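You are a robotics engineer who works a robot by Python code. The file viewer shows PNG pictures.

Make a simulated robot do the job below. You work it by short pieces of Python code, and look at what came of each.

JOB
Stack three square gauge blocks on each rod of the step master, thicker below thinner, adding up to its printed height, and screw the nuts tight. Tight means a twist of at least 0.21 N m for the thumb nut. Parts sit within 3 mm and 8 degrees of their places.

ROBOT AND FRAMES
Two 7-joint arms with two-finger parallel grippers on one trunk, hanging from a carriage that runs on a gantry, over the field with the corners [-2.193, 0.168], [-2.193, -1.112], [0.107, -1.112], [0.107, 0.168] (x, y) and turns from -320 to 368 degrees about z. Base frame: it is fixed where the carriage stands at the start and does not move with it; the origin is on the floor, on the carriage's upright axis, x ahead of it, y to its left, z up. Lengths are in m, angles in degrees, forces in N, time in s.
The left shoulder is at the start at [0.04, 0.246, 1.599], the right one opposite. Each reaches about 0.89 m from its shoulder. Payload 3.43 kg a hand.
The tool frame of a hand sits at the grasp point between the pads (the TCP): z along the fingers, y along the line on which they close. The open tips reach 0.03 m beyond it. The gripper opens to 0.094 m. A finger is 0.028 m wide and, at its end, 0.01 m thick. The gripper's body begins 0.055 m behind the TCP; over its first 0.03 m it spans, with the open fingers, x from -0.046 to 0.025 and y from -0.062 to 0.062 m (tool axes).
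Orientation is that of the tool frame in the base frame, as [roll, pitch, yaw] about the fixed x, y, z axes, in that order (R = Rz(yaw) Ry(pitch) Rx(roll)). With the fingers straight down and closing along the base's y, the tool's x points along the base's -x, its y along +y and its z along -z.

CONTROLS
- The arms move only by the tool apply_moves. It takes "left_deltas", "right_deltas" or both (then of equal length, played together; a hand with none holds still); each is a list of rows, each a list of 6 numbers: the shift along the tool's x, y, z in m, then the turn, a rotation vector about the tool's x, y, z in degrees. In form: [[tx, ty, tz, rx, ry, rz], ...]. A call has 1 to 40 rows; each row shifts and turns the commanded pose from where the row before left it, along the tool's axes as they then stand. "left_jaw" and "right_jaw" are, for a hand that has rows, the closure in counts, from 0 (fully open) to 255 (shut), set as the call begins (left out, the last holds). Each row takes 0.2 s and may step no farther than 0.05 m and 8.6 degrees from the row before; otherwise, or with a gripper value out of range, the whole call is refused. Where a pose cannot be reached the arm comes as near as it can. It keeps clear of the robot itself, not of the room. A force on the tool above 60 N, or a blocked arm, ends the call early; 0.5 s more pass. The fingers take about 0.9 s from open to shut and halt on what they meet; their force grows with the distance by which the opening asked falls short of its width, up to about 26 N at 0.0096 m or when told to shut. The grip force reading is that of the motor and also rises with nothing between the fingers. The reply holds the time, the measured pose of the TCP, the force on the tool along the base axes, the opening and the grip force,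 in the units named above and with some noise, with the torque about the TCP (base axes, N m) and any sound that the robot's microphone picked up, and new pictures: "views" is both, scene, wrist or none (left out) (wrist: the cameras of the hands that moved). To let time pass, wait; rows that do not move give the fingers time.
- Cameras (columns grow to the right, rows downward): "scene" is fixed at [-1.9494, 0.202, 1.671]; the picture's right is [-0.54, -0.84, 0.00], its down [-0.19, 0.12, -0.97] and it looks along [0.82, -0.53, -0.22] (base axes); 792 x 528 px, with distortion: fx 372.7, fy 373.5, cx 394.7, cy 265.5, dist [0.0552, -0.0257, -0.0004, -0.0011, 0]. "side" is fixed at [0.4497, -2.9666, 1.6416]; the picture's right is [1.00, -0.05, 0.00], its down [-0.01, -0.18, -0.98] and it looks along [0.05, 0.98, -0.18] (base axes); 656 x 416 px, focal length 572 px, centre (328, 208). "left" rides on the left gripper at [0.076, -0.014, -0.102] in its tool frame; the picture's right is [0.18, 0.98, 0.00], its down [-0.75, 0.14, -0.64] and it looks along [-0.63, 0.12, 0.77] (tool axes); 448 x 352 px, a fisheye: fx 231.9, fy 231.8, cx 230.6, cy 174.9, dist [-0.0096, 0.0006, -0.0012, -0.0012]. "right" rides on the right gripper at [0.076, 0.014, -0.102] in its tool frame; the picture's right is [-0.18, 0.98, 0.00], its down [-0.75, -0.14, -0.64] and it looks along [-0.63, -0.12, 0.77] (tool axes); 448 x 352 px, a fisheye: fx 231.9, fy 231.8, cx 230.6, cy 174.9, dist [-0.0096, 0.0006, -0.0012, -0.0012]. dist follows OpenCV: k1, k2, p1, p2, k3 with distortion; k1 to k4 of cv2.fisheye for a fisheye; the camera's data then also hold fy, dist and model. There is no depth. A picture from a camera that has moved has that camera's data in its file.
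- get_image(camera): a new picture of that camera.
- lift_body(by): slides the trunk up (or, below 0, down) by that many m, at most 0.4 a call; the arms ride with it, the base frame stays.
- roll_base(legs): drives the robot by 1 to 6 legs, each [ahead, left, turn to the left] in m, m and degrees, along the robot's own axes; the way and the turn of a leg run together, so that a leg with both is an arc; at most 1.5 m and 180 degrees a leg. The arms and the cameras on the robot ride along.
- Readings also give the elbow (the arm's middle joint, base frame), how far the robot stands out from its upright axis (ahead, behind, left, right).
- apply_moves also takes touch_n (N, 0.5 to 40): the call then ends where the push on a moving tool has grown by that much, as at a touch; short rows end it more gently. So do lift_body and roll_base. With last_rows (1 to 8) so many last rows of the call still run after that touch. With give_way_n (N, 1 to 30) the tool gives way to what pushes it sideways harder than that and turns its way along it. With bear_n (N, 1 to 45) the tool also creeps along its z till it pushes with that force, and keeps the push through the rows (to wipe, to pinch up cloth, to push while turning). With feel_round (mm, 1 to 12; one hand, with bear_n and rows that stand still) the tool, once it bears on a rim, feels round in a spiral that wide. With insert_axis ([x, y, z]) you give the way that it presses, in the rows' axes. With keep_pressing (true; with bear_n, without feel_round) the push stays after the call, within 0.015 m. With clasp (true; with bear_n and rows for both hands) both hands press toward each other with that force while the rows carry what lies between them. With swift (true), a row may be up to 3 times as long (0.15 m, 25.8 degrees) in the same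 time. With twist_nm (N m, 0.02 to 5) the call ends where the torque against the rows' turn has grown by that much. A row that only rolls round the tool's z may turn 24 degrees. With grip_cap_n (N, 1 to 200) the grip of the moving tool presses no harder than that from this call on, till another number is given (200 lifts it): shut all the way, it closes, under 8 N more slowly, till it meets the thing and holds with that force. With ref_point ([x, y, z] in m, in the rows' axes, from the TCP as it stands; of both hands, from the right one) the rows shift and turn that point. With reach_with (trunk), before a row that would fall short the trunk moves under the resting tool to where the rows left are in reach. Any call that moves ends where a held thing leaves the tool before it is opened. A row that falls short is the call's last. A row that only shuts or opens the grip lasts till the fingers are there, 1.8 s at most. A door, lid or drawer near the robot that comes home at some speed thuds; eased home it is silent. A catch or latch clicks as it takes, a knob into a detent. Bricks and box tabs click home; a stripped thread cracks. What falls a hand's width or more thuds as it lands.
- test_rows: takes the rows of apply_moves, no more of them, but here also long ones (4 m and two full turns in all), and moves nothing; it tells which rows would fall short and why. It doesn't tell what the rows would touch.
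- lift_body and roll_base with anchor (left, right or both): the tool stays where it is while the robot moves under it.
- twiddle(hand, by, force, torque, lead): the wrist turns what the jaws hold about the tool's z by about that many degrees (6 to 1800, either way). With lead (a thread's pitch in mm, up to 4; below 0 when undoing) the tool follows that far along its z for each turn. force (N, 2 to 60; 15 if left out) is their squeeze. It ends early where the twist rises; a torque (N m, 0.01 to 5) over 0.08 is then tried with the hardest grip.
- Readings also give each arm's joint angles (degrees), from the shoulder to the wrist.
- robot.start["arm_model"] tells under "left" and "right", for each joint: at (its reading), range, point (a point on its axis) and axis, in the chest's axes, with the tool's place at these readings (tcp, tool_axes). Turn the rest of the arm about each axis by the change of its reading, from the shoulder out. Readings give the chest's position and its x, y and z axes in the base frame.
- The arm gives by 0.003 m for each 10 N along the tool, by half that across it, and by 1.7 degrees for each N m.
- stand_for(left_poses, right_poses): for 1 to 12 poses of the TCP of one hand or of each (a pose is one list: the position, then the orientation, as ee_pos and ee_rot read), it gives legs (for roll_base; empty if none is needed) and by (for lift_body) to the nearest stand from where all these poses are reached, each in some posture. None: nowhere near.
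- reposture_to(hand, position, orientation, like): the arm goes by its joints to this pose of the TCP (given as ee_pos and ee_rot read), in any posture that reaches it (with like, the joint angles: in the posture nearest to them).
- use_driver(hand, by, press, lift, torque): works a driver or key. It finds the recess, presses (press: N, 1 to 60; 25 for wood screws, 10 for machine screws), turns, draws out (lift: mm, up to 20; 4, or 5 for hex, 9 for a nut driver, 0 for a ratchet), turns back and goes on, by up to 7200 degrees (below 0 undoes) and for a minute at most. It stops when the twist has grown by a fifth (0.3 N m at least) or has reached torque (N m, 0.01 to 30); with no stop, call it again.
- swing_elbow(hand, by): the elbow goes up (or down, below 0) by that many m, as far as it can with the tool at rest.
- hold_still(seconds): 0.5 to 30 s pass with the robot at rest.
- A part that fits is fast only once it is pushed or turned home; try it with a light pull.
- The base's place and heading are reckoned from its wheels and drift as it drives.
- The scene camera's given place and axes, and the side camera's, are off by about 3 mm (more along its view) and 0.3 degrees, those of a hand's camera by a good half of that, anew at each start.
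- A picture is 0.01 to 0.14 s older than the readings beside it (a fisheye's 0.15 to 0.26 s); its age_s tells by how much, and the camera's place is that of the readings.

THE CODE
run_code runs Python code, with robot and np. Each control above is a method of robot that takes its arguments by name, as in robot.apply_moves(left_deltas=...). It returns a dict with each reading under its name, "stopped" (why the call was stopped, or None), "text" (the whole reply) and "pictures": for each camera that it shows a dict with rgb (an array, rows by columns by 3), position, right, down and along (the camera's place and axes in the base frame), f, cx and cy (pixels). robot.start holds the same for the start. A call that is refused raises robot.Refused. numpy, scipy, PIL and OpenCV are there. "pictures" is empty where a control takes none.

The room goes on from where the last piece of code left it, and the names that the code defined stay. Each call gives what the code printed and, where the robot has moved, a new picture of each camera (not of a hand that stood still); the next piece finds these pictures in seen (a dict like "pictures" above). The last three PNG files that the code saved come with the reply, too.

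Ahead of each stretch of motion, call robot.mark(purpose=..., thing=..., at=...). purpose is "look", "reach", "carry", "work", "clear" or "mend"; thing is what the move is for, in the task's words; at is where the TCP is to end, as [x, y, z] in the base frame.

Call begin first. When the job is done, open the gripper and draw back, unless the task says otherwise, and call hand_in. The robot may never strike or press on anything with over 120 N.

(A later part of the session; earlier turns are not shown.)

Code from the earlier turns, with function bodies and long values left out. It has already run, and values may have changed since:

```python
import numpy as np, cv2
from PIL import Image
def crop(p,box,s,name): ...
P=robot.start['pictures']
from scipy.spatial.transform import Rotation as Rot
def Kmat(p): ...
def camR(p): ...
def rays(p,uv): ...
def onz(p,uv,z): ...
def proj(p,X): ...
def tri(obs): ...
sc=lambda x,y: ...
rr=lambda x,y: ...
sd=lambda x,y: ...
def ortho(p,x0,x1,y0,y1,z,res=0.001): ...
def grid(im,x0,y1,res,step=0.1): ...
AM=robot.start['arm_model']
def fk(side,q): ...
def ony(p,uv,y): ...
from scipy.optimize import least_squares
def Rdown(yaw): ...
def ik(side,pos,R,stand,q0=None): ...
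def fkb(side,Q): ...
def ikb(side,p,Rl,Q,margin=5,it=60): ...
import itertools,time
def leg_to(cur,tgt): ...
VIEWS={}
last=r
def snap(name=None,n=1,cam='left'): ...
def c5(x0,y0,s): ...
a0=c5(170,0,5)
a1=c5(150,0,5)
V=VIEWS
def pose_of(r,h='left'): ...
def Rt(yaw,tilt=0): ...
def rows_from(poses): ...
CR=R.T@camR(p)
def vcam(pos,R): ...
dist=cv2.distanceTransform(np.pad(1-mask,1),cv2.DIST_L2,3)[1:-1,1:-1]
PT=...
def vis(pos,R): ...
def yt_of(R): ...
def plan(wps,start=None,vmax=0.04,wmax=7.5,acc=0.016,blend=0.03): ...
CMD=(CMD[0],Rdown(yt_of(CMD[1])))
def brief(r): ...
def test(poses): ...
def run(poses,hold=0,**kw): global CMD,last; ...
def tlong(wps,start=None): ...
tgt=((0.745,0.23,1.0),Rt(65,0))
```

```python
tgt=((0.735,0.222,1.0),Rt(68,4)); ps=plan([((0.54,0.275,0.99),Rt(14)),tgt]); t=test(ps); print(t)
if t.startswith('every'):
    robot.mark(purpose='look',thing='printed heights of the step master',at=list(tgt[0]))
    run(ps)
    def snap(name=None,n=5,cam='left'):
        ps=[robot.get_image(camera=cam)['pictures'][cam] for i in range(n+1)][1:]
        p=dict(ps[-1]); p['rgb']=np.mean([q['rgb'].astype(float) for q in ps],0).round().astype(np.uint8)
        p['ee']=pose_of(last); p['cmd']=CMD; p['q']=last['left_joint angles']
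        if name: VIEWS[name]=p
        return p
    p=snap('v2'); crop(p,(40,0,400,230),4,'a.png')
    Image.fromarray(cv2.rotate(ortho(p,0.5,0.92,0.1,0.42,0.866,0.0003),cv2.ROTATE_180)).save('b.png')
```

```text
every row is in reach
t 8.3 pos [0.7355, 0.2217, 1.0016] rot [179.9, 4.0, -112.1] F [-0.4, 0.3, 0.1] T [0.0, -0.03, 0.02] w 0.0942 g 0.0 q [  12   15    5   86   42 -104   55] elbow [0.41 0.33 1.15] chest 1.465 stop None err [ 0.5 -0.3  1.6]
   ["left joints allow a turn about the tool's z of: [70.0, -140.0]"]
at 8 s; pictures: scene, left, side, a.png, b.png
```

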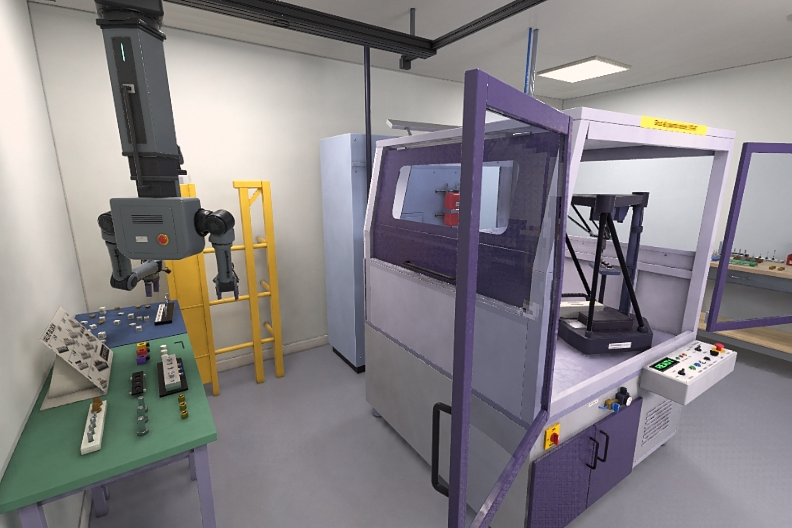

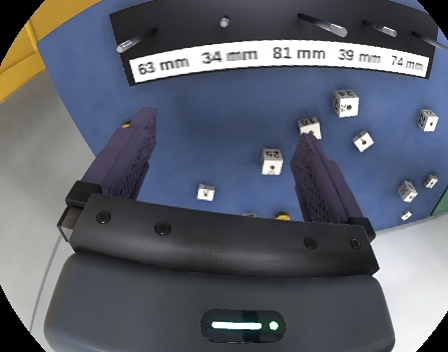

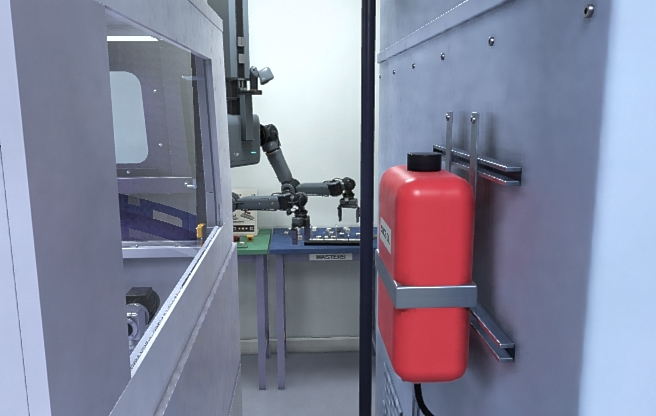

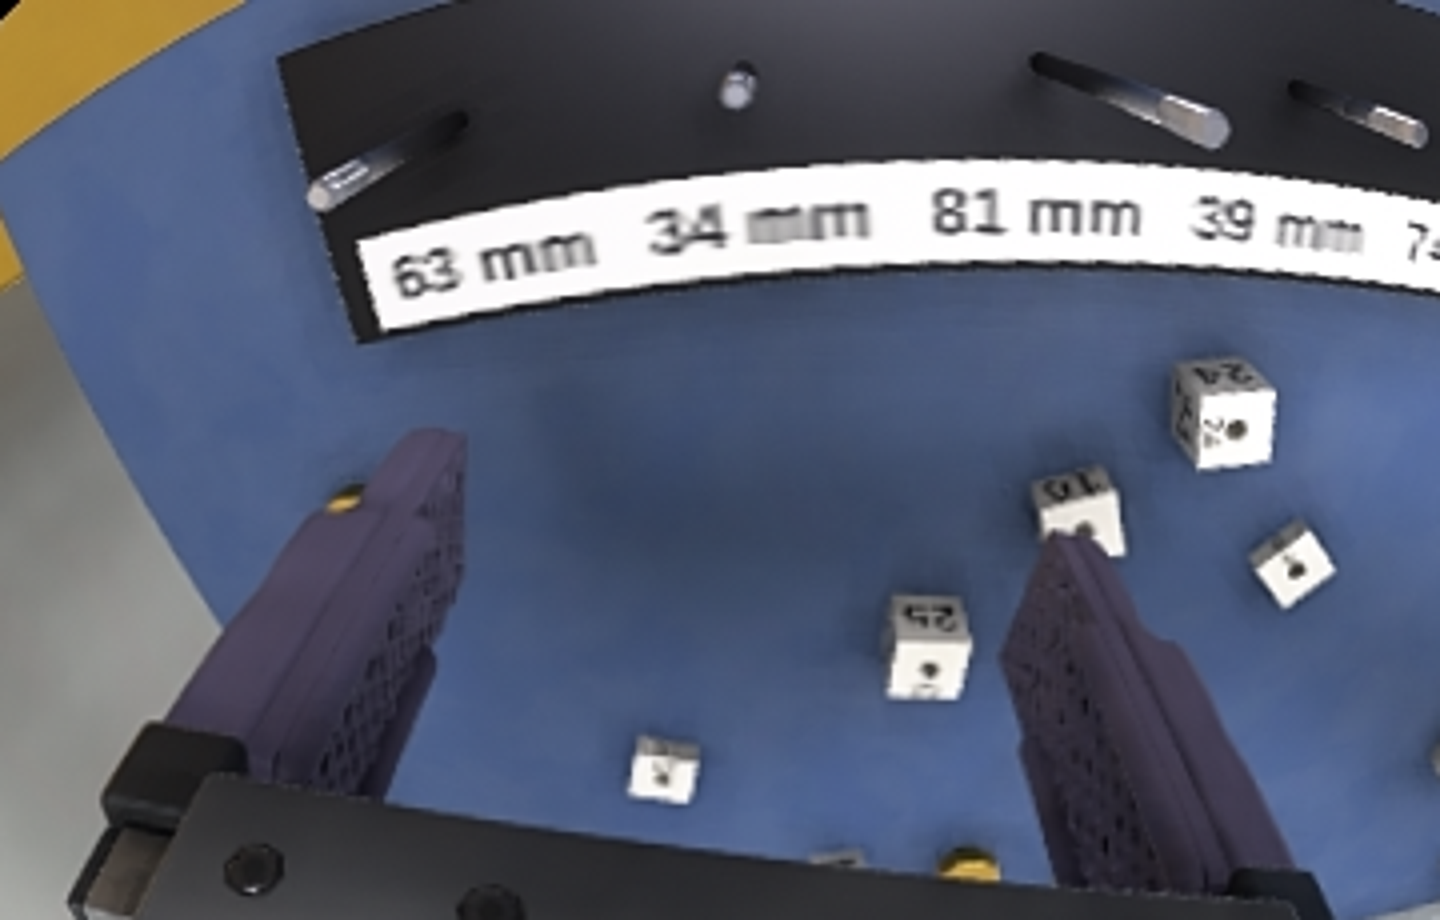

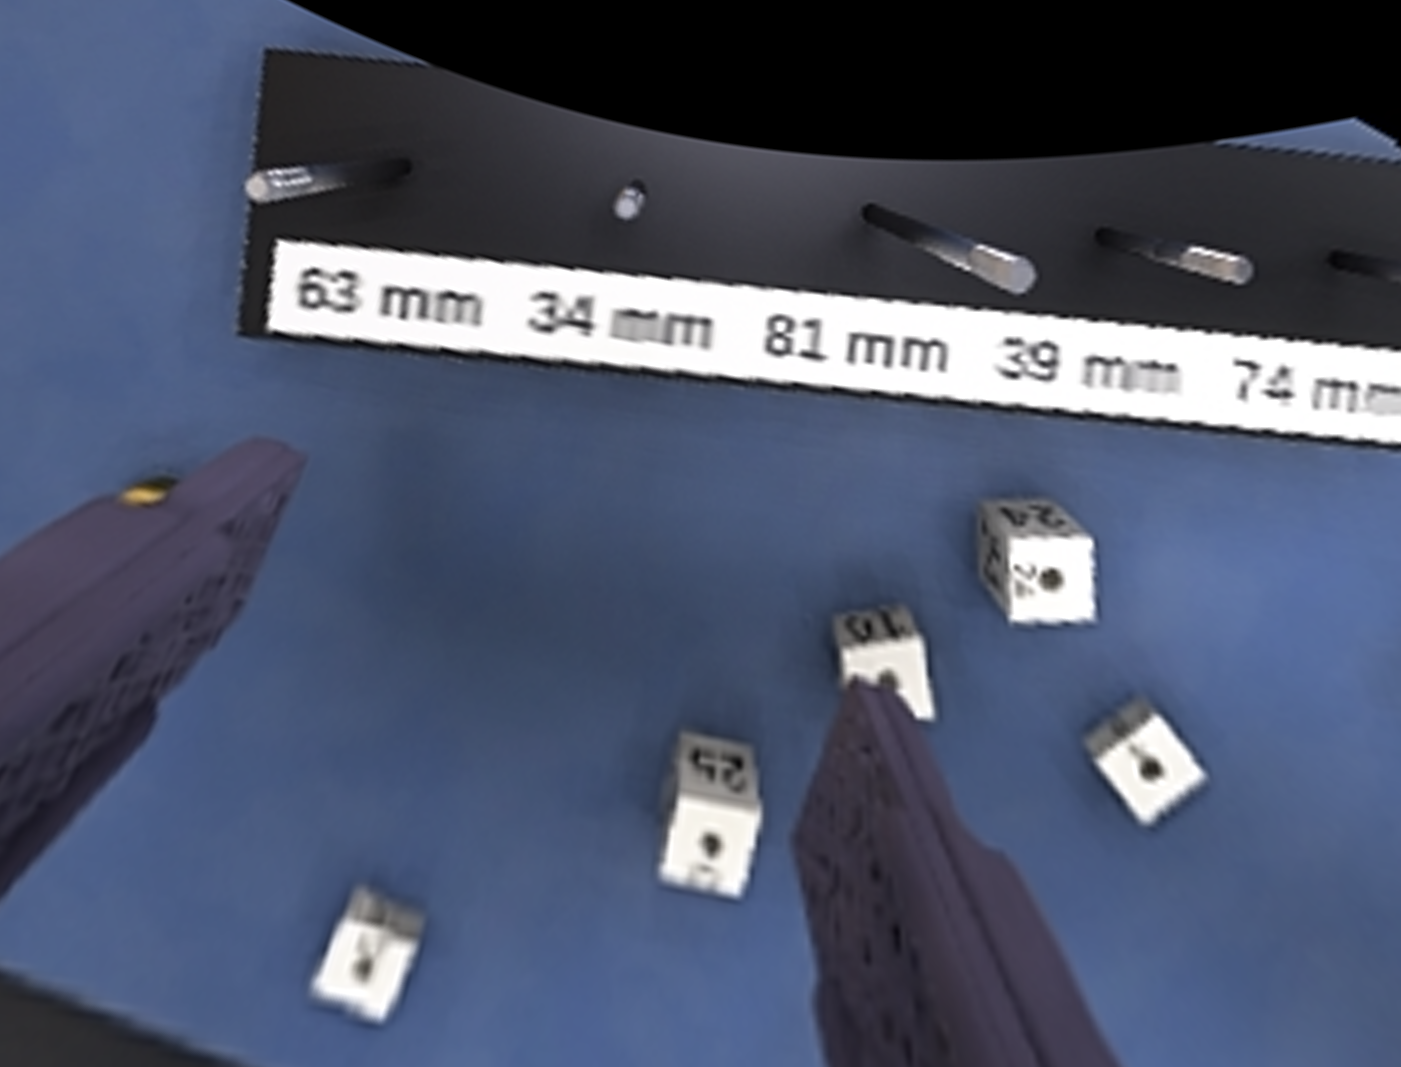

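```python
def dark_center(p,uv,r=3.0,s=8):
    g=p['rgb'].astype(np.float32).mean(2); u,v=uv
    for it in range(4):
        yy,xx=np.mgrid[-r:r+.01:.25,-r:r+.01:.25]
        pt=cv2.remap(g,(u+xx).astype(np.float32),(v+yy).astype(np.float32),cv2.INTER_CUBIC)
        m=np.hypot(xx,yy)<=r; lo=pt[m].min(); hi=np.percentile(pt[m],90)
        w=np.clip((lo+0.7*(hi-lo))-pt,0,None)*m
        u+=(w*xx).sum()/w.sum(); v+=(w*yy).sum()/w.sum()
    return np.array([u,v])
a2=c5(40,0,4)
OBS={'E':{'v0':a0(476,157),'v1':a1(674,212),'v2':(429,125)},
'F':{'v0':a0(677,424),'v1':a1(927,597),'v2':a2(1296,568)},
'G':{'v0':a0(541,601),'v2':a2(1237,429)},
'I':{'v0':a0(797,744),'v2':a2(930,669)},
'N':{'v0':a0(922,863),'v1':a1(1143,1083),'v2':a2(662,778)},
'J':{'v0':a0(913,555),'v1':a1(1200,762)},'O':{'v0':a0(1108,962),'v1':a1(1326,1168)}}
for k,o in OBS.items():
    print(k,tri([(V[v],dark_center(V[v],uv,2.5)) for v,uv in o.items()]))
def tiles(items,name,half=16,s=8,cols=5):
    T=[]
    for lab,p,uv in items:
        M=np.array([[1/s,0,uv[0]-half],[0,1/s,uv[1]-half]])
        t=cv2.warpAffine(p['rgb'],M,(2*half*s,2*half*s),flags=cv2.INTER_CUBIC|cv2.WARP_INVERSE_MAP)
        cv2.putText(t,lab,(4,16),0,0.6,(255,255,0),2); T.append(t)
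    while len(T)%cols: T.append(np.zeros_like(T[0]))
    Image.fromarray(np.vstack([np.hstack(T[i:i+cols]) for i in range(0,len(T),cols)])).save(name)
it=[]
for k in 'ABCFNOMH':
    for v,p in (('s',P['left']),('sr',P['right']),('v0',V['v0']),('v1',V['v1']),('v2',V['v2'])):
        uv=proj(p,PT[k])[0]
        if 0<uv[0]<448 and 0<uv[1]<230 and (v=='sr' or v=='s' or dist[int(uv[1]),int(uv[0])]>1): it.append((k+v,p,uv))
tiles(it,'a.png',cols=6)
```

```text
E (array([0.4551, 0.304 , 0.8695]), [array([1. , 0.6]), array([ 1.5, -0.7]), array([ 0.8, -1.6])])
F (array([0.568 , 0.3352, 0.8562]), [array([1.1, 0.9]), array([ 1.1, -0.5]), array([ 0.9, -2.1])])
G (array([0.6062, 0.2683, 0.8708]), [array([1.5, 0.3]), array([ 0.9, -2. ])])
I (array([0.7054, 0.3441, 0.8723]), [array([1.3, 0.8]), array([ 0.9, -2.1])])
N (array([0.8113, 0.3947, 0.8575]), [array([0.6, 0.9]), array([0.7, 0.2]), array([ 0.8, -2.3])])
J (array([0.6402, 0.4045, 0.8706]), [array([-0.3,  0.3]), array([ 0.3, -0.3])])
O (array([0.8842, 0.4801, 0.8948]), [array([-0.2,  0.1]), array([ 0.2, -0.1])])
at 8 s; pictures: a.png
```

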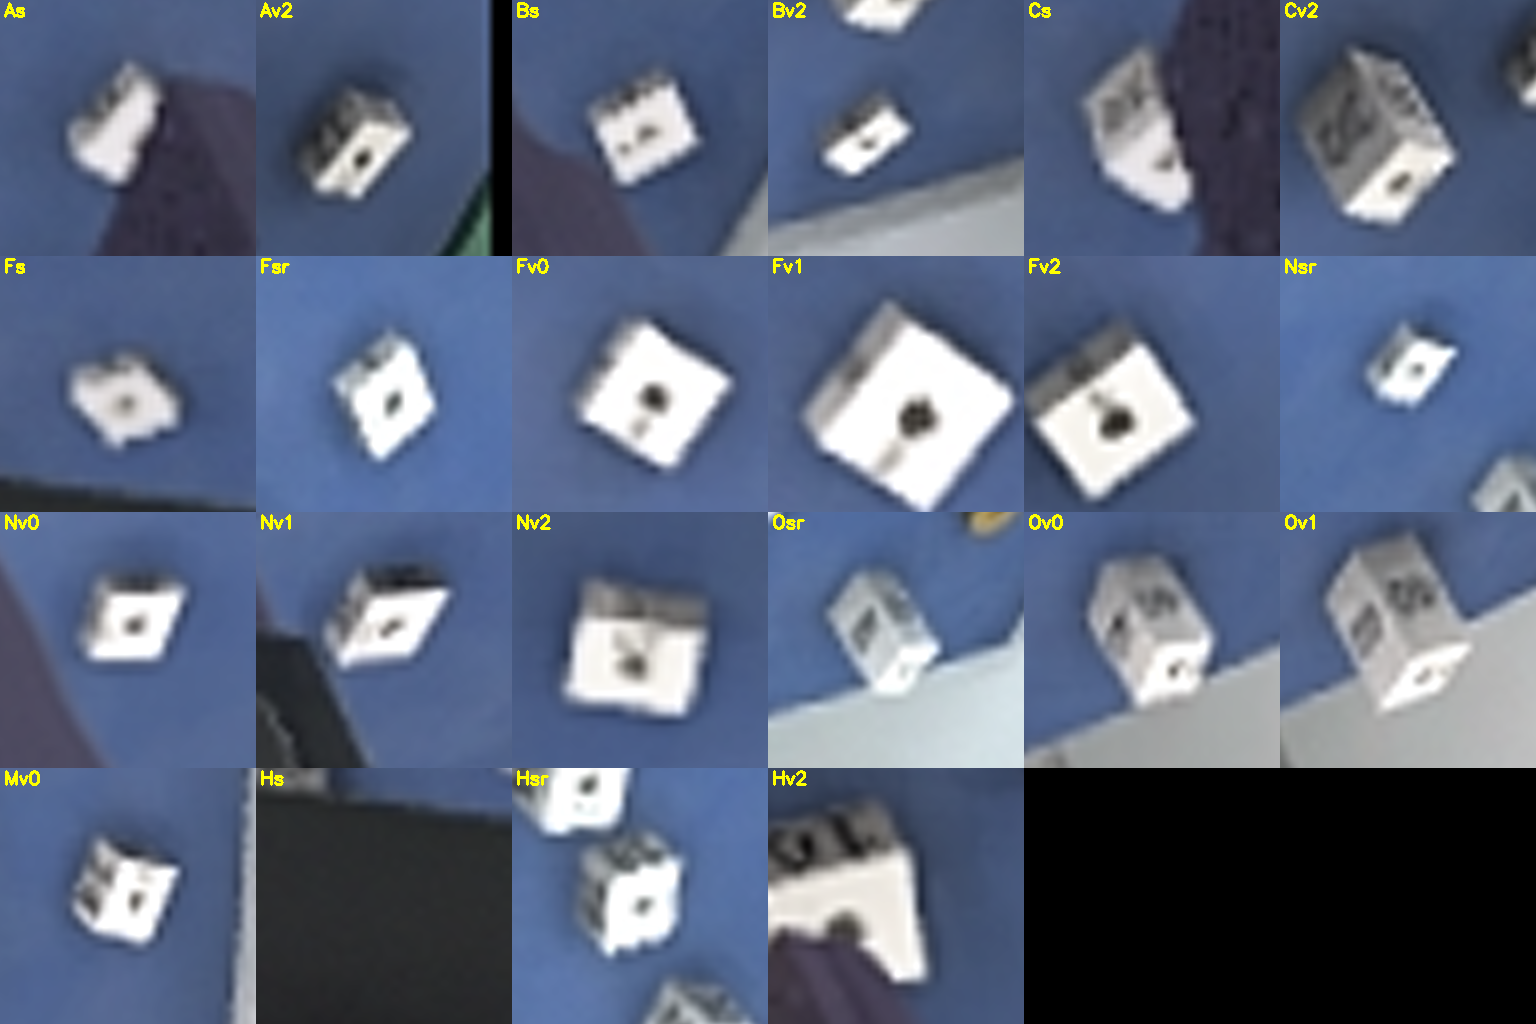

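```python
for c in [((0.78,0.42,0.95),60,5),((0.79,0.43,0.94),70,10),((0.80,0.43,0.945),80,10),((0.78,0.44,0.945),75,15),((0.80,0.44,0.945),90,10),((0.77,0.43,0.945),45,10),((0.55,0.39,0.94),90,10),((0.53,0.385,0.94),110,15),((0.52,0.39,0.95),120,15),((0.44,0.47,0.95),100,10),((0.42,0.47,0.95),90,10),((0.45,0.49,0.95),120,10),((0.41,0.49,0.95),100,5)]:
    print(c,vis(c[0],Rt(c[1],c[2])))
```

```text
((0.78, 0.42, 0.95), 60, 5) {'K': 0.27, 'L': 0.22, 'N': 0.2, 'O': 0.25, 'n5': 0.23}
((0.79, 0.43, 0.94), 70, 10) {'D': 0.33, 'K': 0.27, 'L': 0.21, 'N': 0.18}
((0.8, 0.43, 0.945), 80, 10) {'D': 0.35, 'K': 0.29, 'M': 0.29, 'N': 0.18}
((0.78, 0.44, 0.945), 75, 15) {'D': 0.33, 'K': 0.27, 'L': 0.21, 'M': 0.27, 'N': 0.18, 'r3': 0.22, 'r5': 0.21}
((0.8, 0.44, 0.945), 90, 10) {'B': 0.5, 'D': 0.36, 'I': 0.2, 'K': 0.29, 'L': 0.22, 'M': 0.28, 'N': 0.18}
((0.77, 0.43, 0.945), 45, 10) {'K': 0.24, 'L': 0.2, 'N': 0.2, 'O': 0.26, 'n4': 0.25, 'n5': 0.25}
((0.55, 0.39, 0.94), 90, 10) {'A': 0.3, 'D': 0.28, 'F': 0.18, 'I': 0.21, 'L': 0.3}
((0.53, 0.385, 0.94), 110, 15) {'C': 0.26, 'D': 0.27, 'K': 0.27, 'L': 0.29, 'M': 0.35, 'r3': 0.17, 'r5': 0.27}
((0.52, 0.39, 0.95), 120, 15) {'B': 0.36, 'C': 0.26, 'K': 0.26, 'M': 0.34, 'r3': 0.18, 'r5': 0.28}
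((0.44, 0.47, 0.95), 100, 10) {'A': 0.21, 'B': 0.26, 'C': 0.18, 'D': 0.23, 'K': 0.27, 'r3': 0.3}
((0.42, 0.47, 0.95), 90, 10) {'A': 0.2, 'B': 0.26, 'C': 0.18, 'D': 0.25, 'K': 0.3}
((0.45, 0.49, 0.95), 120, 10) {'A': 0.23, 'B': 0.26, 'C': 0.18, 'D': 0.2, 'r3': 0.31, 'r5': 0.4}
((0.41, 0.49, 0.95), 100, 5) {'A': 0.2, 'B': 0.24, 'C': 0.18, 'D': 0.23, 'K': 0.28}
at 8 s; pictures: none, as the robot has not moved
```

```python
tgt=((0.785,0.44,0.95),Rt(78,14)); print(vis(*tgt)); ps=plan([tgt]); t=test(ps); print(t)
def show(p,keys,name='b.png',half=20,s=7,cols=5):
    it=[]
    for k in keys:
        uv=proj(p,PT[k])[0]
        if 0<uv[0]<448 and 0<uv[1]<230: it.append((k,p,uv))
    tiles(it,name,half,s,cols)
if t.startswith('every'):
    robot.mark(purpose='look',thing='numbers on the gauge blocks',at=list(tgt[0]))
    run(ps); p=snap('v3'); crop(p,(40,0,448,230),4,'a.png'); show(p,'NOMLKJDI')
```

```text
{'D': 0.34, 'K': 0.28, 'L': 0.21, 'M': 0.28, 'N': 0.18, 'r3': 0.23, 'r5': 0.21}
every row is in reach
t 10.6 pos [0.786, 0.4403, 0.9517] rot [-179.7, 13.8, -102.1] F [-0.3, 0.0, 1.0] T [0.05, 0.0, 0.0] w 0.0942 g 0.0 q [ 12  20  28  69  37 -86  45] elbow [0.43 0.37 1.16] chest 1.465 stop None err [1.  0.3 1.7]
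   ["left joints allow a turn about the tool's z of: [350.0, -250.0]"]
Traceback (most recent call last):
  File "code19", line 11, in <module>
    run(ps); p=snap('v3'); crop(p,(40,0,448,230),4,'a.png'); show(p,'NOMLKJDI')
                                                             ~~~~^^^^^^^^^^^^^^
  File "code19", line 6, in show
    uv=proj(p,PT[k])[0]
              ~~^^^
KeyError: 'J'
at 11 s; pictures: scene, left, side, a.png
```

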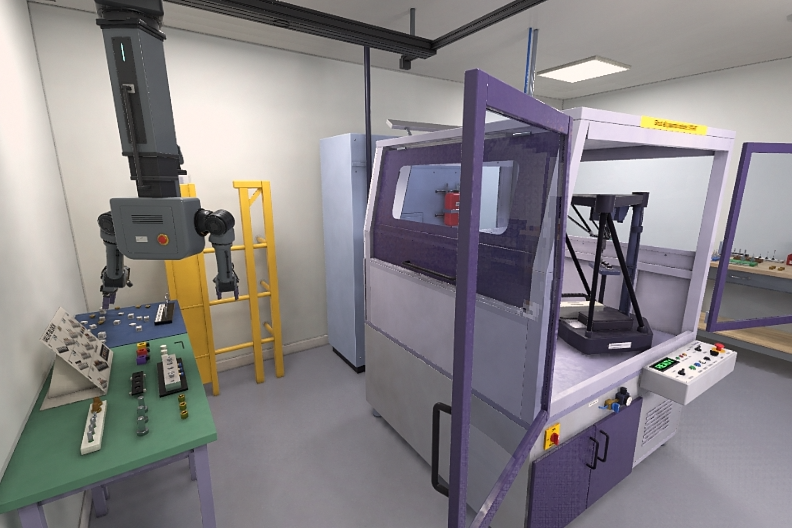

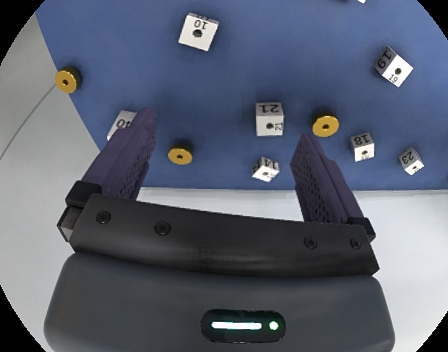

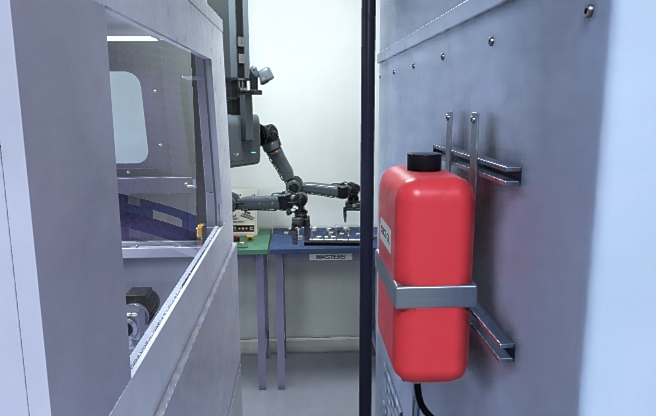

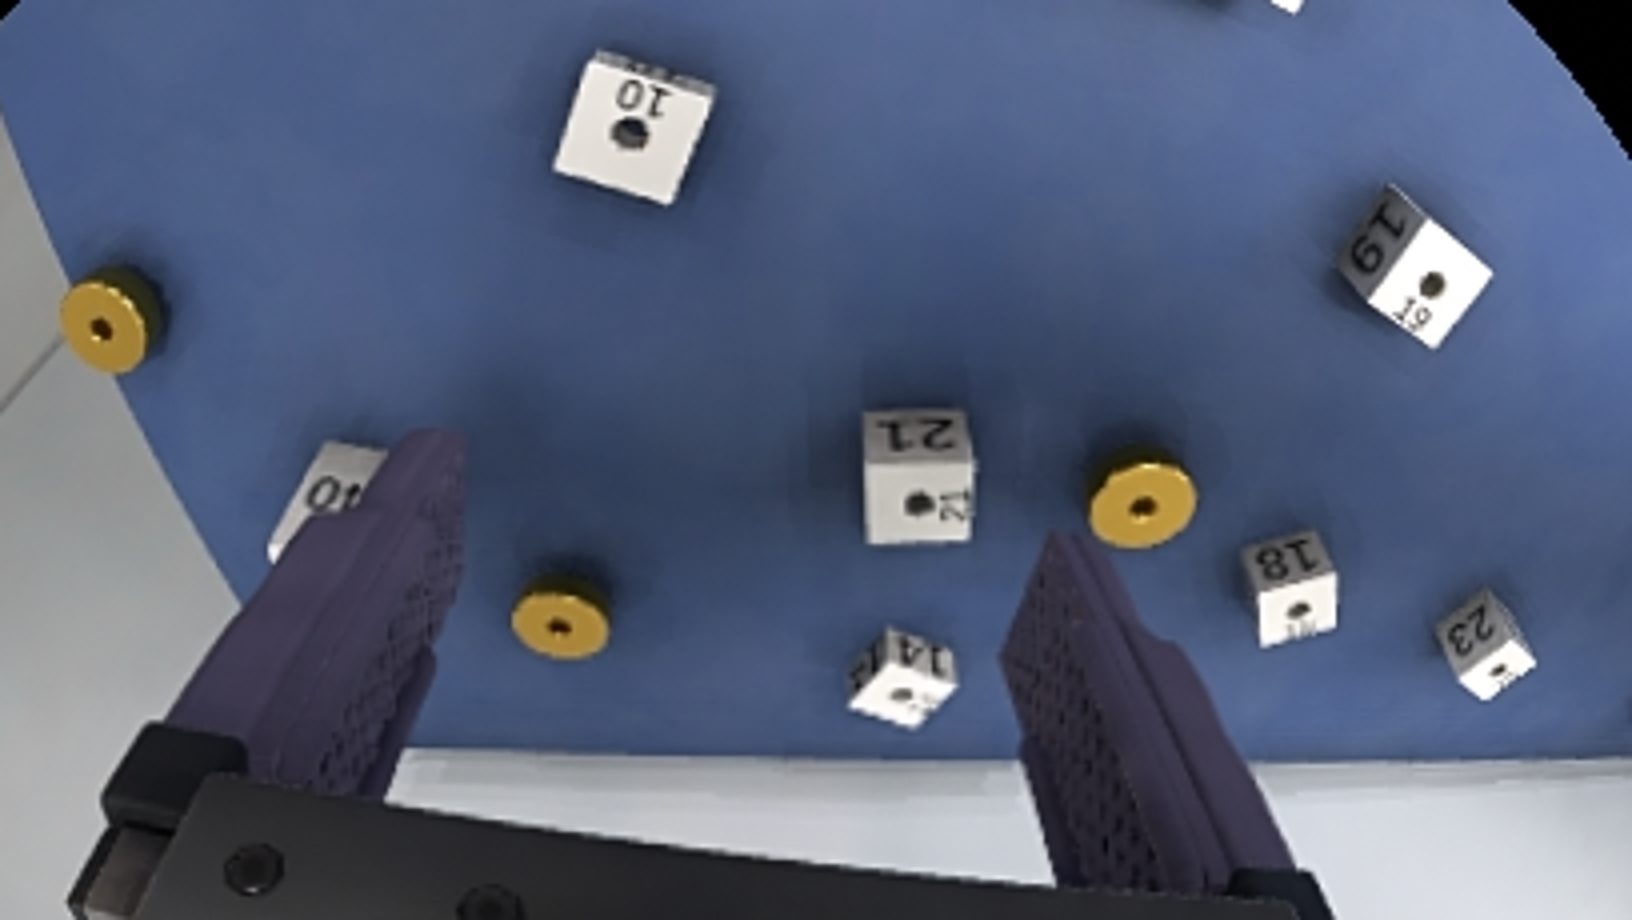

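```python
PT.update(J=(0.64,0.404,0.866),E=(0.454,0.303,0.869))
for c in [((0.42,0.48,0.95),95,8),((0.42,0.49,0.945),100,12),((0.43,0.48,0.95),105,10),((0.425,0.47,0.95),100,15)]:
    tgt=(c[0],Rt(c[1],c[2])); print(c,vis(*tgt)); ps=plan([((0.6,0.45,0.96),Rt(88,12)),tgt]); print(len(ps),test(ps))
```

```text
((0.42, 0.48, 0.95), 95, 8) {'A': 0.2, 'B': 0.25, 'C': 0.18, 'D': 0.24, 'K': 0.29}
13 every row is in reach
((0.42, 0.49, 0.945), 100, 12) {'A': 0.19, 'B': 0.24, 'C': 0.17, 'D': 0.22, 'K': 0.27, 'r3': 0.32, 'r5': 0.43}
13 every row is in reach
((0.43, 0.48, 0.95), 105, 10) {'A': 0.21, 'B': 0.25, 'C': 0.18, 'D': 0.23, 'K': 0.27, 'r3': 0.31, 'r5': 0.42}
13 every row is in reach
((0.425, 0.47, 0.95), 100, 15) {'A': 0.2, 'B': 0.26, 'C': 0.18, 'D': 0.24, 'K': 0.28, 'r3': 0.3, 'r5': 0.42}
13 every row is in reach
at 11 s; pictures: scene, side
```

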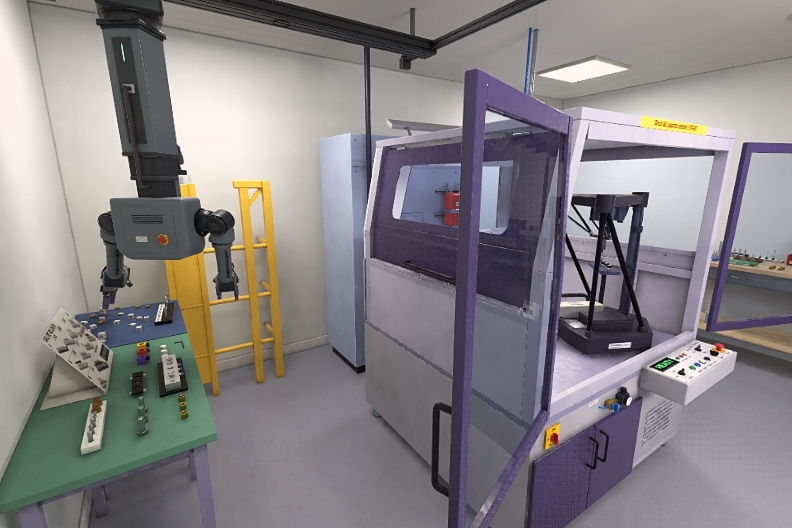

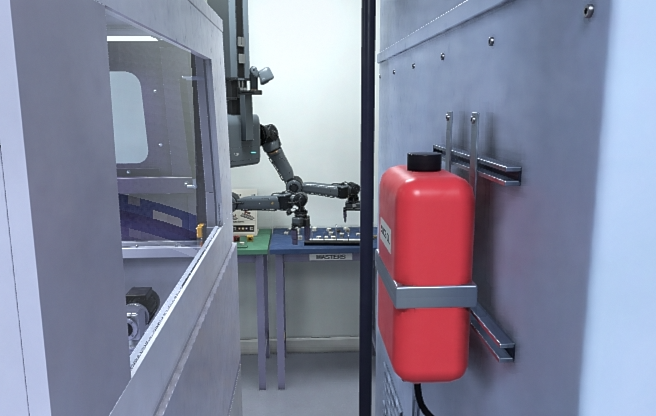

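```python
def chest(r): return np.array(r['chest position']),np.array(r['chest axes']).T
c,Rc=chest(last); print(Rc@fk('left',last['left_joint angles'])[0]+c,last['left_ee_pos'])
def sim(poses,q0,r=None,W=np.ones(7)):
    c,Rc=chest(r or last); q=np.array(q0,float); out=[]; rg=np.array(AM['left']['range'])
    for p,R in poses[1:]:
        for k in range(6):
            pp,RR,pts,axs=fkb('left',q[None]); pp,RR,pts,axs=pp[0],RR[0],pts[0],axs[0]
            e=np.r_[Rc.T@(p-c)-pp,0.2*Rot.from_matrix(Rc.T@R@RR.T).as_rotvec()]
            J=np.c_[np.cross(axs,pp-pts),0.2*axs].T*W
            q=np.clip(q+np.degrees(W*(J.T@np.linalg.solve(J@J.T+1e-6*np.eye(6),e))),rg[:,0],rg[:,1])
        out.append((q.copy(),Rc@pts[3]+c))
    return out
o=sim(plan([((0.54,0.275,0.99),Rt(14)),((0.735,0.222,1.0),Rt(68,4))],start=(np.array([0.48,0.2352,0.9948]),Rt(-36))),[-30,-.2,5.7,129.4,15.6,-99.9,-20.4]); print(np.round(o[-1][0]),o[-1][1])
o=sim(plan([CMD],start=V['v2']['cmd']),V['v2']['q']); print(np.round(o[-1][0]),o[-1][1])
tgt=((0.42,0.485,0.947),Rt(100,10)); ps=plan([((0.6,0.45,0.96),Rt(88,12)),tgt])
for q,e in sim(ps,last['left_joint angles'])[::2]: print(np.round(q),e)
```

```text
[0.7855 0.4403 0.9512] [0.786, 0.4403, 0.9517]
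[  12.   15.    5.   86.   43. -104.   54.] [0.4086 0.3315 1.1517]
[ 12.  20.  28.  68.  37. -86.  46.] [0.4278 0.3675 1.1641]
[ 10.  19.  28.  71.  38. -87.  46.] [0.419  0.3706 1.1604]
[ -1.  16.  27.  85.  44. -93.  46.] [0.3613 0.393  1.1443]
[-13.  13.  26.  99.  49. -97.  49.] [0.2923 0.4191 1.1409]
[-24.   7.  28. 110.  54. -97.  50.] [0.2227 0.4274 1.148 ]
[-30.  -4.  32. 117.  56. -92.  45.] [0.1555 0.399  1.1585]
[-30. -16.  41. 121.  57. -88.  36.] [0.1181 0.3412 1.166 ]
at 11 s; pictures: none, as the robot has not moved
```

```python
robot.mark(purpose='look',thing='numbers on the gauge blocks',at=list(tgt[0]))
run(ps); p=snap('v4'); crop(p,(40,0,448,230),4,'a.png'); show(p,'ABCD',half=24,s=8,cols=4)
```

```text
t 15.7 pos [0.4197, 0.4842, 0.9472] rot [179.8, 9.9, -80.1] F [-0.7, 0.5, 0.3] T [0.05, -0.01, 0.02] w 0.0942 g 0.0 q [ 49 -10 120 120  67 -49 -60] elbow [0.46 0.15 1.23] chest 1.466 stop None err [-0.3 -0.8  0.2]
   ["left joints allow a turn about the tool's z of: [100.0, -250.0]"]
at 16 s; pictures: scene, left, side, a.png, b.png
```

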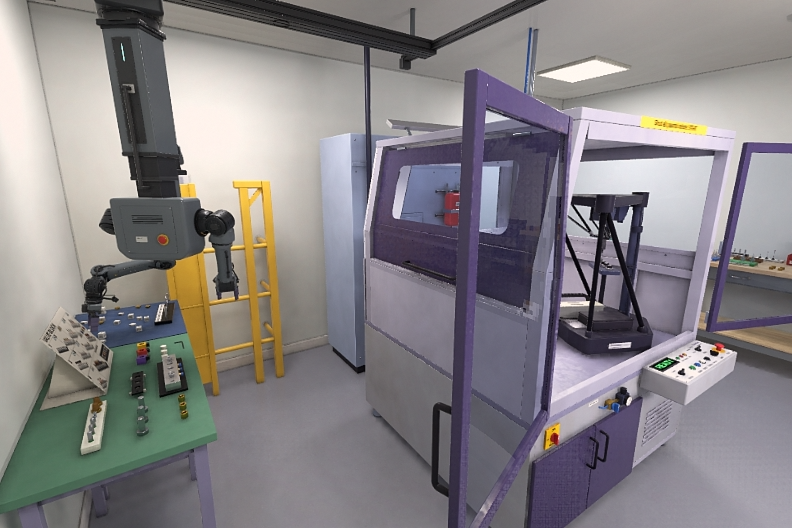

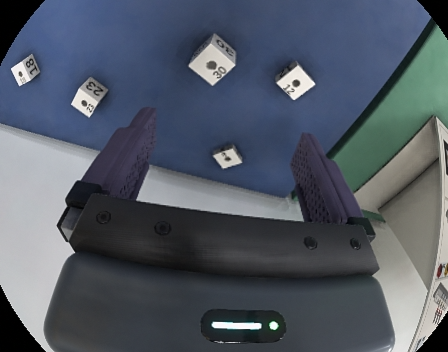

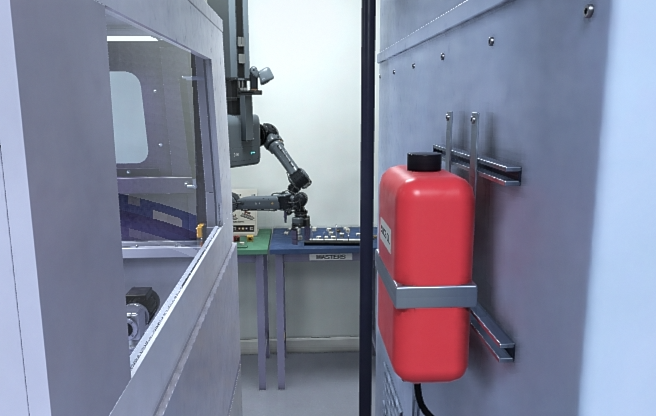

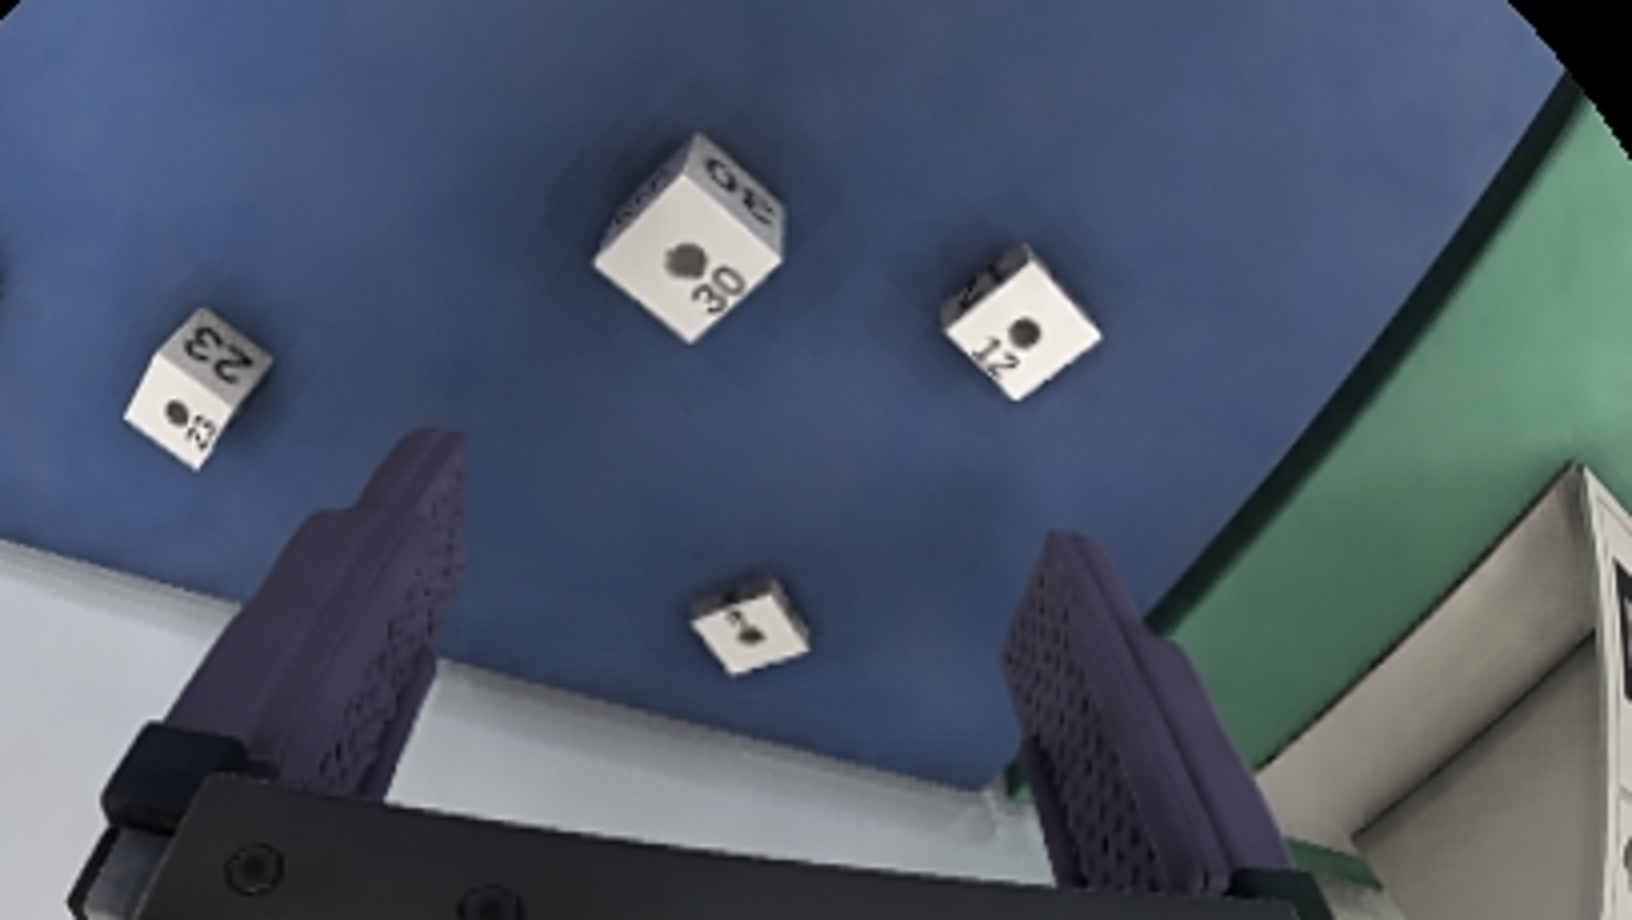

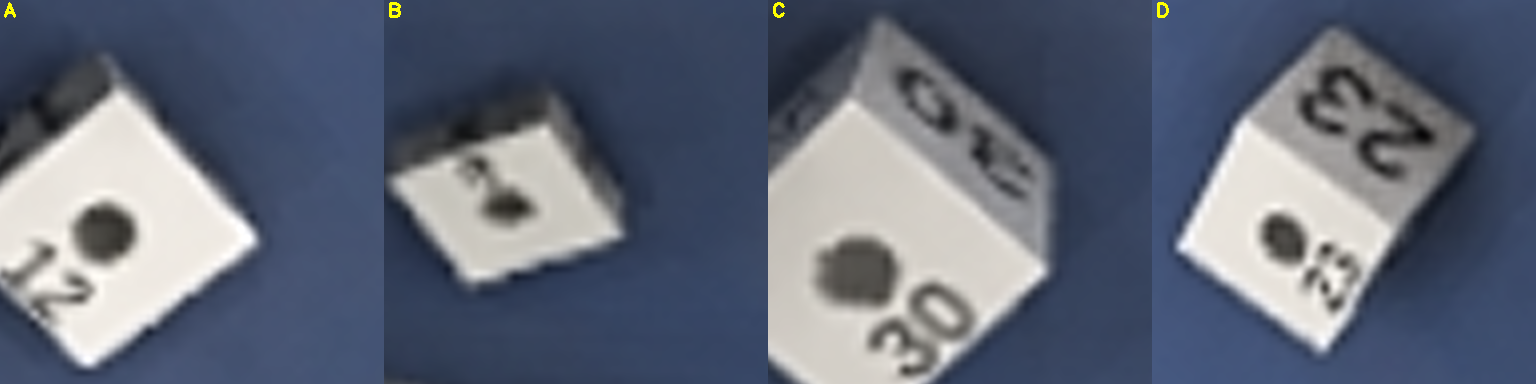

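```python
sizes=[8,9,10,12,14,16,18,19,21,22,23,24,25,30,40]; goals=[74,39,81,34,63]
def solve(rem,gs):
    if not gs: yield []; return
    for c in itertools.combinations(rem,3):
        if sum(c)==gs[0]:
            for s in solve([x for x in rem if x not in c],gs[1:]): yield [c[::-1]]+s
print(list(solve(sizes,goals)))
for k in ('v2','v3','v4'):
    p=V[k]; 
    for nm in ('ee','cmd'):
        pos,R=p[nm]; print(k,nm,(R.T@(p['position']-pos))*1000,Rot.from_matrix(R.T@camR(p)@CR.T).as_rotvec(degrees=True))
pos,R=pose_of(robot.start); p=P['left']; print((R.T@(p['position']-pos))*1000,Rot.from_matrix(R.T@camR(p)@CR.T).as_rotvec(degrees=True))
print(last['pictures'].keys(), seen['left']['position'],V['v4']['position'],seen['left']['along'],V['v4']['along'])
```

```text
[[(30, 23, 21), (18, 12, 9), (40, 22, 19), (16, 10, 8), (25, 24, 14)]]
v2 ee [  76.1708  -14.461  -101.9872] [ 0.0783  0.1218 -0.215 ]
v2 cmd [  76.1752  -15.0699 -103.566 ] [-0.0149  0.1217 -0.1153]
v3 ee [  78.666   -13.8767 -100.7021] [-0.0637  0.04   -0.0408]
v3 cmd [  77.4385  -14.0897 -102.5812] [0.2602 0.2403 0.056 ]
v4 ee [  76.3232  -15.7369 -102.1987] [ 0.2255  0.1608 -0.2569]
v4 cmd [  76.8621  -15.4973 -102.6058] [ 0.0424  0.2604 -0.1587]
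[  76.4  -13.6 -101.5] [ 0.0249  0.0931 -0.0095]
dict_keys([]) [0.4515 0.3956 1.0347] [0.4515 0.3956 1.0347] [-0.2475  0.7212 -0.6471] [-0.2475  0.7212 -0.6471]
at 16 s; pictures: none, as the robot has not moved
```

```python
a3=c5(40,0,4)
OBS={'E':{'v0':a0(476,157),'v1':a1(674,212),'v2':(429,125)},
'F':{'v0':a0(677,424),'v1':a1(927,597),'v2':a2(1296,568)},
'G':{'v0':a0(541,601),'v2':a2(1237,429)},
'I':{'v0':a0(797,744),'v2':a2(930,669)},
'N':{'v0':a0(922,863),'v1':a1(1143,1083),'v2':a2(662,778),'v3':a3(630,132)},
'J':{'v0':a0(913,555),'v1':a1(1200,762),'v3':a3(1433,285)},'O':{'v0':a0(1108,962),'v1':a1(1326,1168)},
'L':{'v0':a0(1086,719),'v1':a1(1351,928),'v3':a3(920,502)},
'M':{'v0':a0(1218,651),'v3':a3(901,694)},
'K':{'v0':a0(1132,463),'v1':a1(1452,638),'v3':a3(1299,611),'v4':(23,75)},
'D':{'v0':a0(1146,240),'v3':a3(1499,670),'v4':a3(176,412)},
'C':{'v4':a3(685,260),'v1':a1(1306,2)},'A':{'v4':a3(1024,332)},'B':{'v4':a3(749,635)},'H':{'v2':a2(1086,531),'v0':a0(665,660)}}
TH=dict(A=12,B=8.5,C=30,D=23,E=22,F=8.5,G=24,H=16,I=25,J=19,K=18,L=21,M=14,N=10,O=40)
BL={}
for k,o in OBS.items():
    X=np.array([onz(V[v],[uv],0.848+TH[k]/1000)[0] for v,uv in o.items()]); BL[k]=np.r_[X.mean(0)[:2],0,X[0,2]]
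    print(k,np.round(X.mean(0),4),np.round((X-X.mean(0))[:,:2]*1000,1).tolist())
def gray(p):
    if 'g' not in p: p['g']=p['rgb'].astype(np.float32)@np.array([.45,.45,.1],np.float32)
    return p['g']
def samp(img,uv):
    uv=np.asarray(uv,np.float64); from scipy.ndimage import map_coordinates
    return map_coordinates(img,[uv[...,1],uv[...,0]],order=1,mode='nearest')
def sq(b,s=0.0241):
    c,sn=np.cos(b[2]),np.sin(b[2]); k=np.array([[1,1],[-1,1],[-1,-1],[1,-1]])*s/2
    return np.c_[k@np.array([[c,sn],[-sn,c]])+b[:2],np.full(4,b[3])]
def sqpts(b,s,n=7,lo=.15):
    C=sq(b,s); t=np.linspace(lo,1-lo,n)[:,None]
    return np.vstack([C[i]*(1-t)+C[(i+1)%4]*t for i in range(4)])
for k,o in OBS.items():
    best=[]
    for yw in np.radians(np.arange(0,90,2)):
        sc_=0
        for v,uv in o.items():
            if k=='C' and v=='v1': continue
            X=onz(V[v],[uv],BL[k][3])[0]; b=[X[0],X[1],yw,X[2]]
            sc_+=samp(gray(V[v]),proj(V[v],sqpts(b,0.0215,9,0))).mean()-samp(gray(V[v]),proj(V[v],sqpts(b,0.027,9,0))).mean()
        best.append(sc_)
    BL[k][2]=np.radians(2*np.argmax(best))
print({k:round(np.degrees(b[2])) for k,b in BL.items()})
```

```text
E [0.4568 0.3049 0.87  ] [[-2.9, -2.0], [-0.2, -1.9], [3.1, 3.9]]
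F [0.5677 0.3351 0.8565] [[-1.9, -1.3], [0.2, -1.2], [1.7, 2.5]]
G [0.6055 0.2682 0.872 ] [[-1.9, -2.1], [1.9, 2.1]]
I [0.7044 0.3443 0.873 ] [[-2.4, -2.5], [2.4, 2.5]]
N [0.8108 0.3952 0.858 ] [[-4.1, -1.8], [-1.6, -1.6], [3.4, 3.6], [2.4, -0.2]]
J [0.6439 0.4069 0.867 ] [[-2.3, -0.7], [0.4, -0.6], [1.9, 1.2]]
O [0.8939 0.4844 0.888 ] [[0.2, 0.7], [-0.2, -0.7]]
L [0.7511 0.4792 0.869 ] [[-2.8, -0.3], [-0.5, -0.8], [3.3, 1.1]]
M [0.749  0.5623 0.862 ] [[-2.9, -0.8], [2.9, 0.8]]
K [0.6382 0.514  0.866 ] [[-2.7, -1.7], [-0.2, -2.4], [1.5, 0.9], [1.4, 3.2]]
D [0.5497 0.5313 0.871 ] [[-3.5, -1.4], [-0.4, -0.1], [3.9, 1.5]]
C [0.4452 0.4614 0.878 ] [[1.5, 1.1], [-1.5, -1.1]]
A [0.3762 0.4584 0.86  ] [[0.0, 0.0]]
B [0.3969 0.5695 0.8565] [[0.0, 0.0]]
H [0.6511 0.3039 0.864 ] [[1.3, 2.3], [-1.3, -2.3]]
{'E': 88, 'F': 38, 'G': 0, 'I': 78, 'N': 68, 'J': 70, 'O': 66, 'L': 4, 'M': 62, 'K': 26, 'D': 62, 'C': 66, 'A': 68, 'B': 46, 'H': 10}
at 16 s; pictures: none, as the robot has not moved
```

```python
from scipy.ndimage import map_coordinates, gaussian_filter, gaussian_filter1d
V['v0']['ee']=(np.array([0.4802,0.2355,1.1292]),Rot.from_euler('xyz',[-180,-.1,143.9],degrees=True).as_matrix())
V['v1']['ee']=(np.array([0.48,0.2352,0.9948]),Rot.from_euler('xyz',[-180,-.1,143.9],degrees=True).as_matrix())
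CT0=np.array([0.0764,-0.0141,-0.1018]); CR0=np.array([[0.1821,-0.7533,-0.6319],[0.9833,0.1395,0.1171],[0,-0.6427,0.7661]]); u,s,vt=np.linalg.svd(CR0); CR0=u@vt
def prior_pose(p):
    pos,R=p['ee']; Rc=camR(p)@CR0.T; Rm=Rot.from_matrix([R,Rc]).mean().as_matrix()
    pc=p['position']-Rm@CT0
    return 0.75*pos+0.25*pc,Rm
HE=np.zeros(6); ZT=0.848
for v in V: V[v]['pr']=prior_pose(V[v]); V[v]['d']=np.zeros(6)
def toolpose(p,d=None):
    d=p['d'] if d is None else d
    return p['pr'][0]+d[:3],Rot.from_rotvec(d[3:]).as_matrix()@p['pr'][1]
def campose(pos,R,he=None):
    he=HE if he is None else he
    return pos+R@(CT0+he[:3]),R@CR0@Rot.from_rotvec(he[3:]).as_matrix()
def cal(p,tp=None):
    o,M=campose(*(tp or toolpose(p))); q=dict(p); q['position']=o; q['right'],q['down'],q['along']=M.T; return q
EYE=dict(V['v1']); EYE['position']=np.zeros(3); EYE['right'],EYE['down'],EYE['along']=np.eye(3)
def crays(uv): return rays(EYE,uv)
# stage 1: hole centres only
keys=list(OBS); vs=list(V)
ob=[(keys.index(k),vs.index(v),crays([dark_center(V[v],uv,3.0)])[0]) for k in keys for v,uv in OBS[k].items() if not(k=='H' or (k=='C' and v=='v1') or k=='O')]
def f(x):
    he=x[:6];zt=x[6];D=x[7:7+6*len(vs)].reshape(-1,6);XY=x[7+6*len(vs):].reshape(-1,2)
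    C=[campose(*toolpose(V[v],D[i]),he) for i,v in enumerate(vs)]; r=[]
    for k,i,d in ob:
        X=np.r_[XY[k],zt+TH[keys[k]]/1000]; c=C[i][1].T@(X-C[i][0]); c/=np.linalg.norm(c); r+=list((c-d)*232/0.25)
    return np.r_[r,he[:3]/0.002,he[3:]/np.radians(.3),(D[:,:3]/0.0004).ravel(),(D[:,3:]/np.radians(.07)).ravel(),(XY-[BL[k][:2] for k in keys]).ravel()/0.02]
s=least_squares(f,np.r_[HE,ZT,np.zeros(6*len(vs)),np.ravel([BL[k][:2] for k in keys])],x_scale=1e-3)
x=s.x; HE=x[:6];ZT=x[6]; print(HE[:3]*1000,np.degrees(HE[3:]),ZT,np.std(s.fun[:3*len(ob)])*.25*1.22)
cov=np.linalg.inv(s.jac.T@s.jac); print(np.sqrt(np.diag(cov))[:7]*1000)
for i,v in enumerate(vs): V[v]['d']=x[7+6*i:13+6*i]; print(v,V[v]['d'][:3]*1000,np.degrees(V[v]['d'][3:]))
XY=x[7+6*len(vs):].reshape(-1,2)
for i,k in enumerate(keys): BL[k][:2]=XY[i]; BL[k][3]=ZT+TH[k]/1000
```

```text
[-0.3436  2.1648  0.877 ] [-0.0673  0.241  -0.0563] 0.8491114071686958 0.11124217829935529
[0.5658 0.5929 1.8702 1.6623 1.6809 1.4261 1.9868]
v0 [ 0.0641 -0.1647  0.214 ] [ 0.0014 -0.0584 -0.0466]
v1 [0.0935 0.1689 0.4013] [ 0.0638 -0.0674 -0.0086]
v2 [ 0.2273 -0.5171 -0.7186] [-0.0918 -0.0345 -0.0197]
v3 [-0.5851  0.2879 -0.278 ] [-0.0004 -0.0205  0.0482]
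v4 [0.2049 0.2195 0.3812] [ 0.0163 -0.0487  0.0175]
at 16 s; pictures: none, as the robot has not moved
```

```python
c={v:cal(V[v]) for v in V}
T3=lambda *o:tri([(c[v],uv) for v,uv in o])
print('tip2',T3(('v0',a0(261,752)),('v2',a2(1416,135))))
print('tip3',T3(('v0',a0(335,987)),('v2',a2(1212,131))))
print('tip4',T3(('v0',a0(387,1013)),('v2',a2(736,91))))
print('tip1',T3(('v0',a0(166,625)),('v1',a1(190,997))))
print('label far',T3(('v0',a0(490,1067)),('v2',a2(357,241))),T3(('v0',a0(543,1055)),('v2',a2(381,332))))
print('label near',T3(('v0',a0(222,385)),('v1',a1(286,551)),('v2',(430,57))),T3(('v0',a0(303,357)),('v1',a1(407,514)),('v2',(424.5,76))))
print('plate',onz(c['v2'],[a2(277,57),a2(357,343)],0.867),onz(c['v1'],[a1(52,600),a1(404,470)],0.867))
tiles([('r5',V['v2'],a2(350,180)),('r4',V['v2'],a2(736,85)),('r3',V['v2'],a2(1180,120)),('r2',V['v2'],a2(1390,125)),('r1v1',V['v1'],a1(200,950)),('r1v0',V['v0'],a0(175,590))],'a.png',half=20,s=12,cols=3)
```

```text
tip2 (array([0.5908, 0.1709, 0.9257]), [array([ 0.1, -0. ]), array([ 0.1, -0.1])])
tip3 (array([0.658 , 0.1647, 0.9671]), [array([-0.1,  0. ]), array([-0. ,  0.1])])
tip4 (array([0.7263, 0.1573, 0.9179]), [array([-0.1, -0. ]), array([-0. ,  0.2])])
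tip1 (array([0.523 , 0.1779, 0.9612]), [array([-0.1, -0. ]), array([0.2, 0. ])])
label far (array([0.8297, 0.1714, 0.8727]), [array([0.3, 0.1]), array([ 0.2, -0.7])]) (array([0.8324, 0.1974, 0.8735]), [array([0.3, 0.2]), array([ 0.3, -0.8])])
label near (array([0.4908, 0.2052, 0.8733]), [array([-0.1, -0.3]), array([-1. ,  0.5]), array([-0.4,  0.7])]) (array([0.4944, 0.2316, 0.872 ]), [array([0., 0.]), array([-0.9,  0. ]), array([-0.3,  0.5])])
plate [[0.8365 0.116  0.867 ]
 [0.8448 0.2007 0.867 ]] [[0.4788 0.1519 0.867 ]
 [0.4873 0.2353 0.867 ]]
at 16 s; pictures: a.png
```

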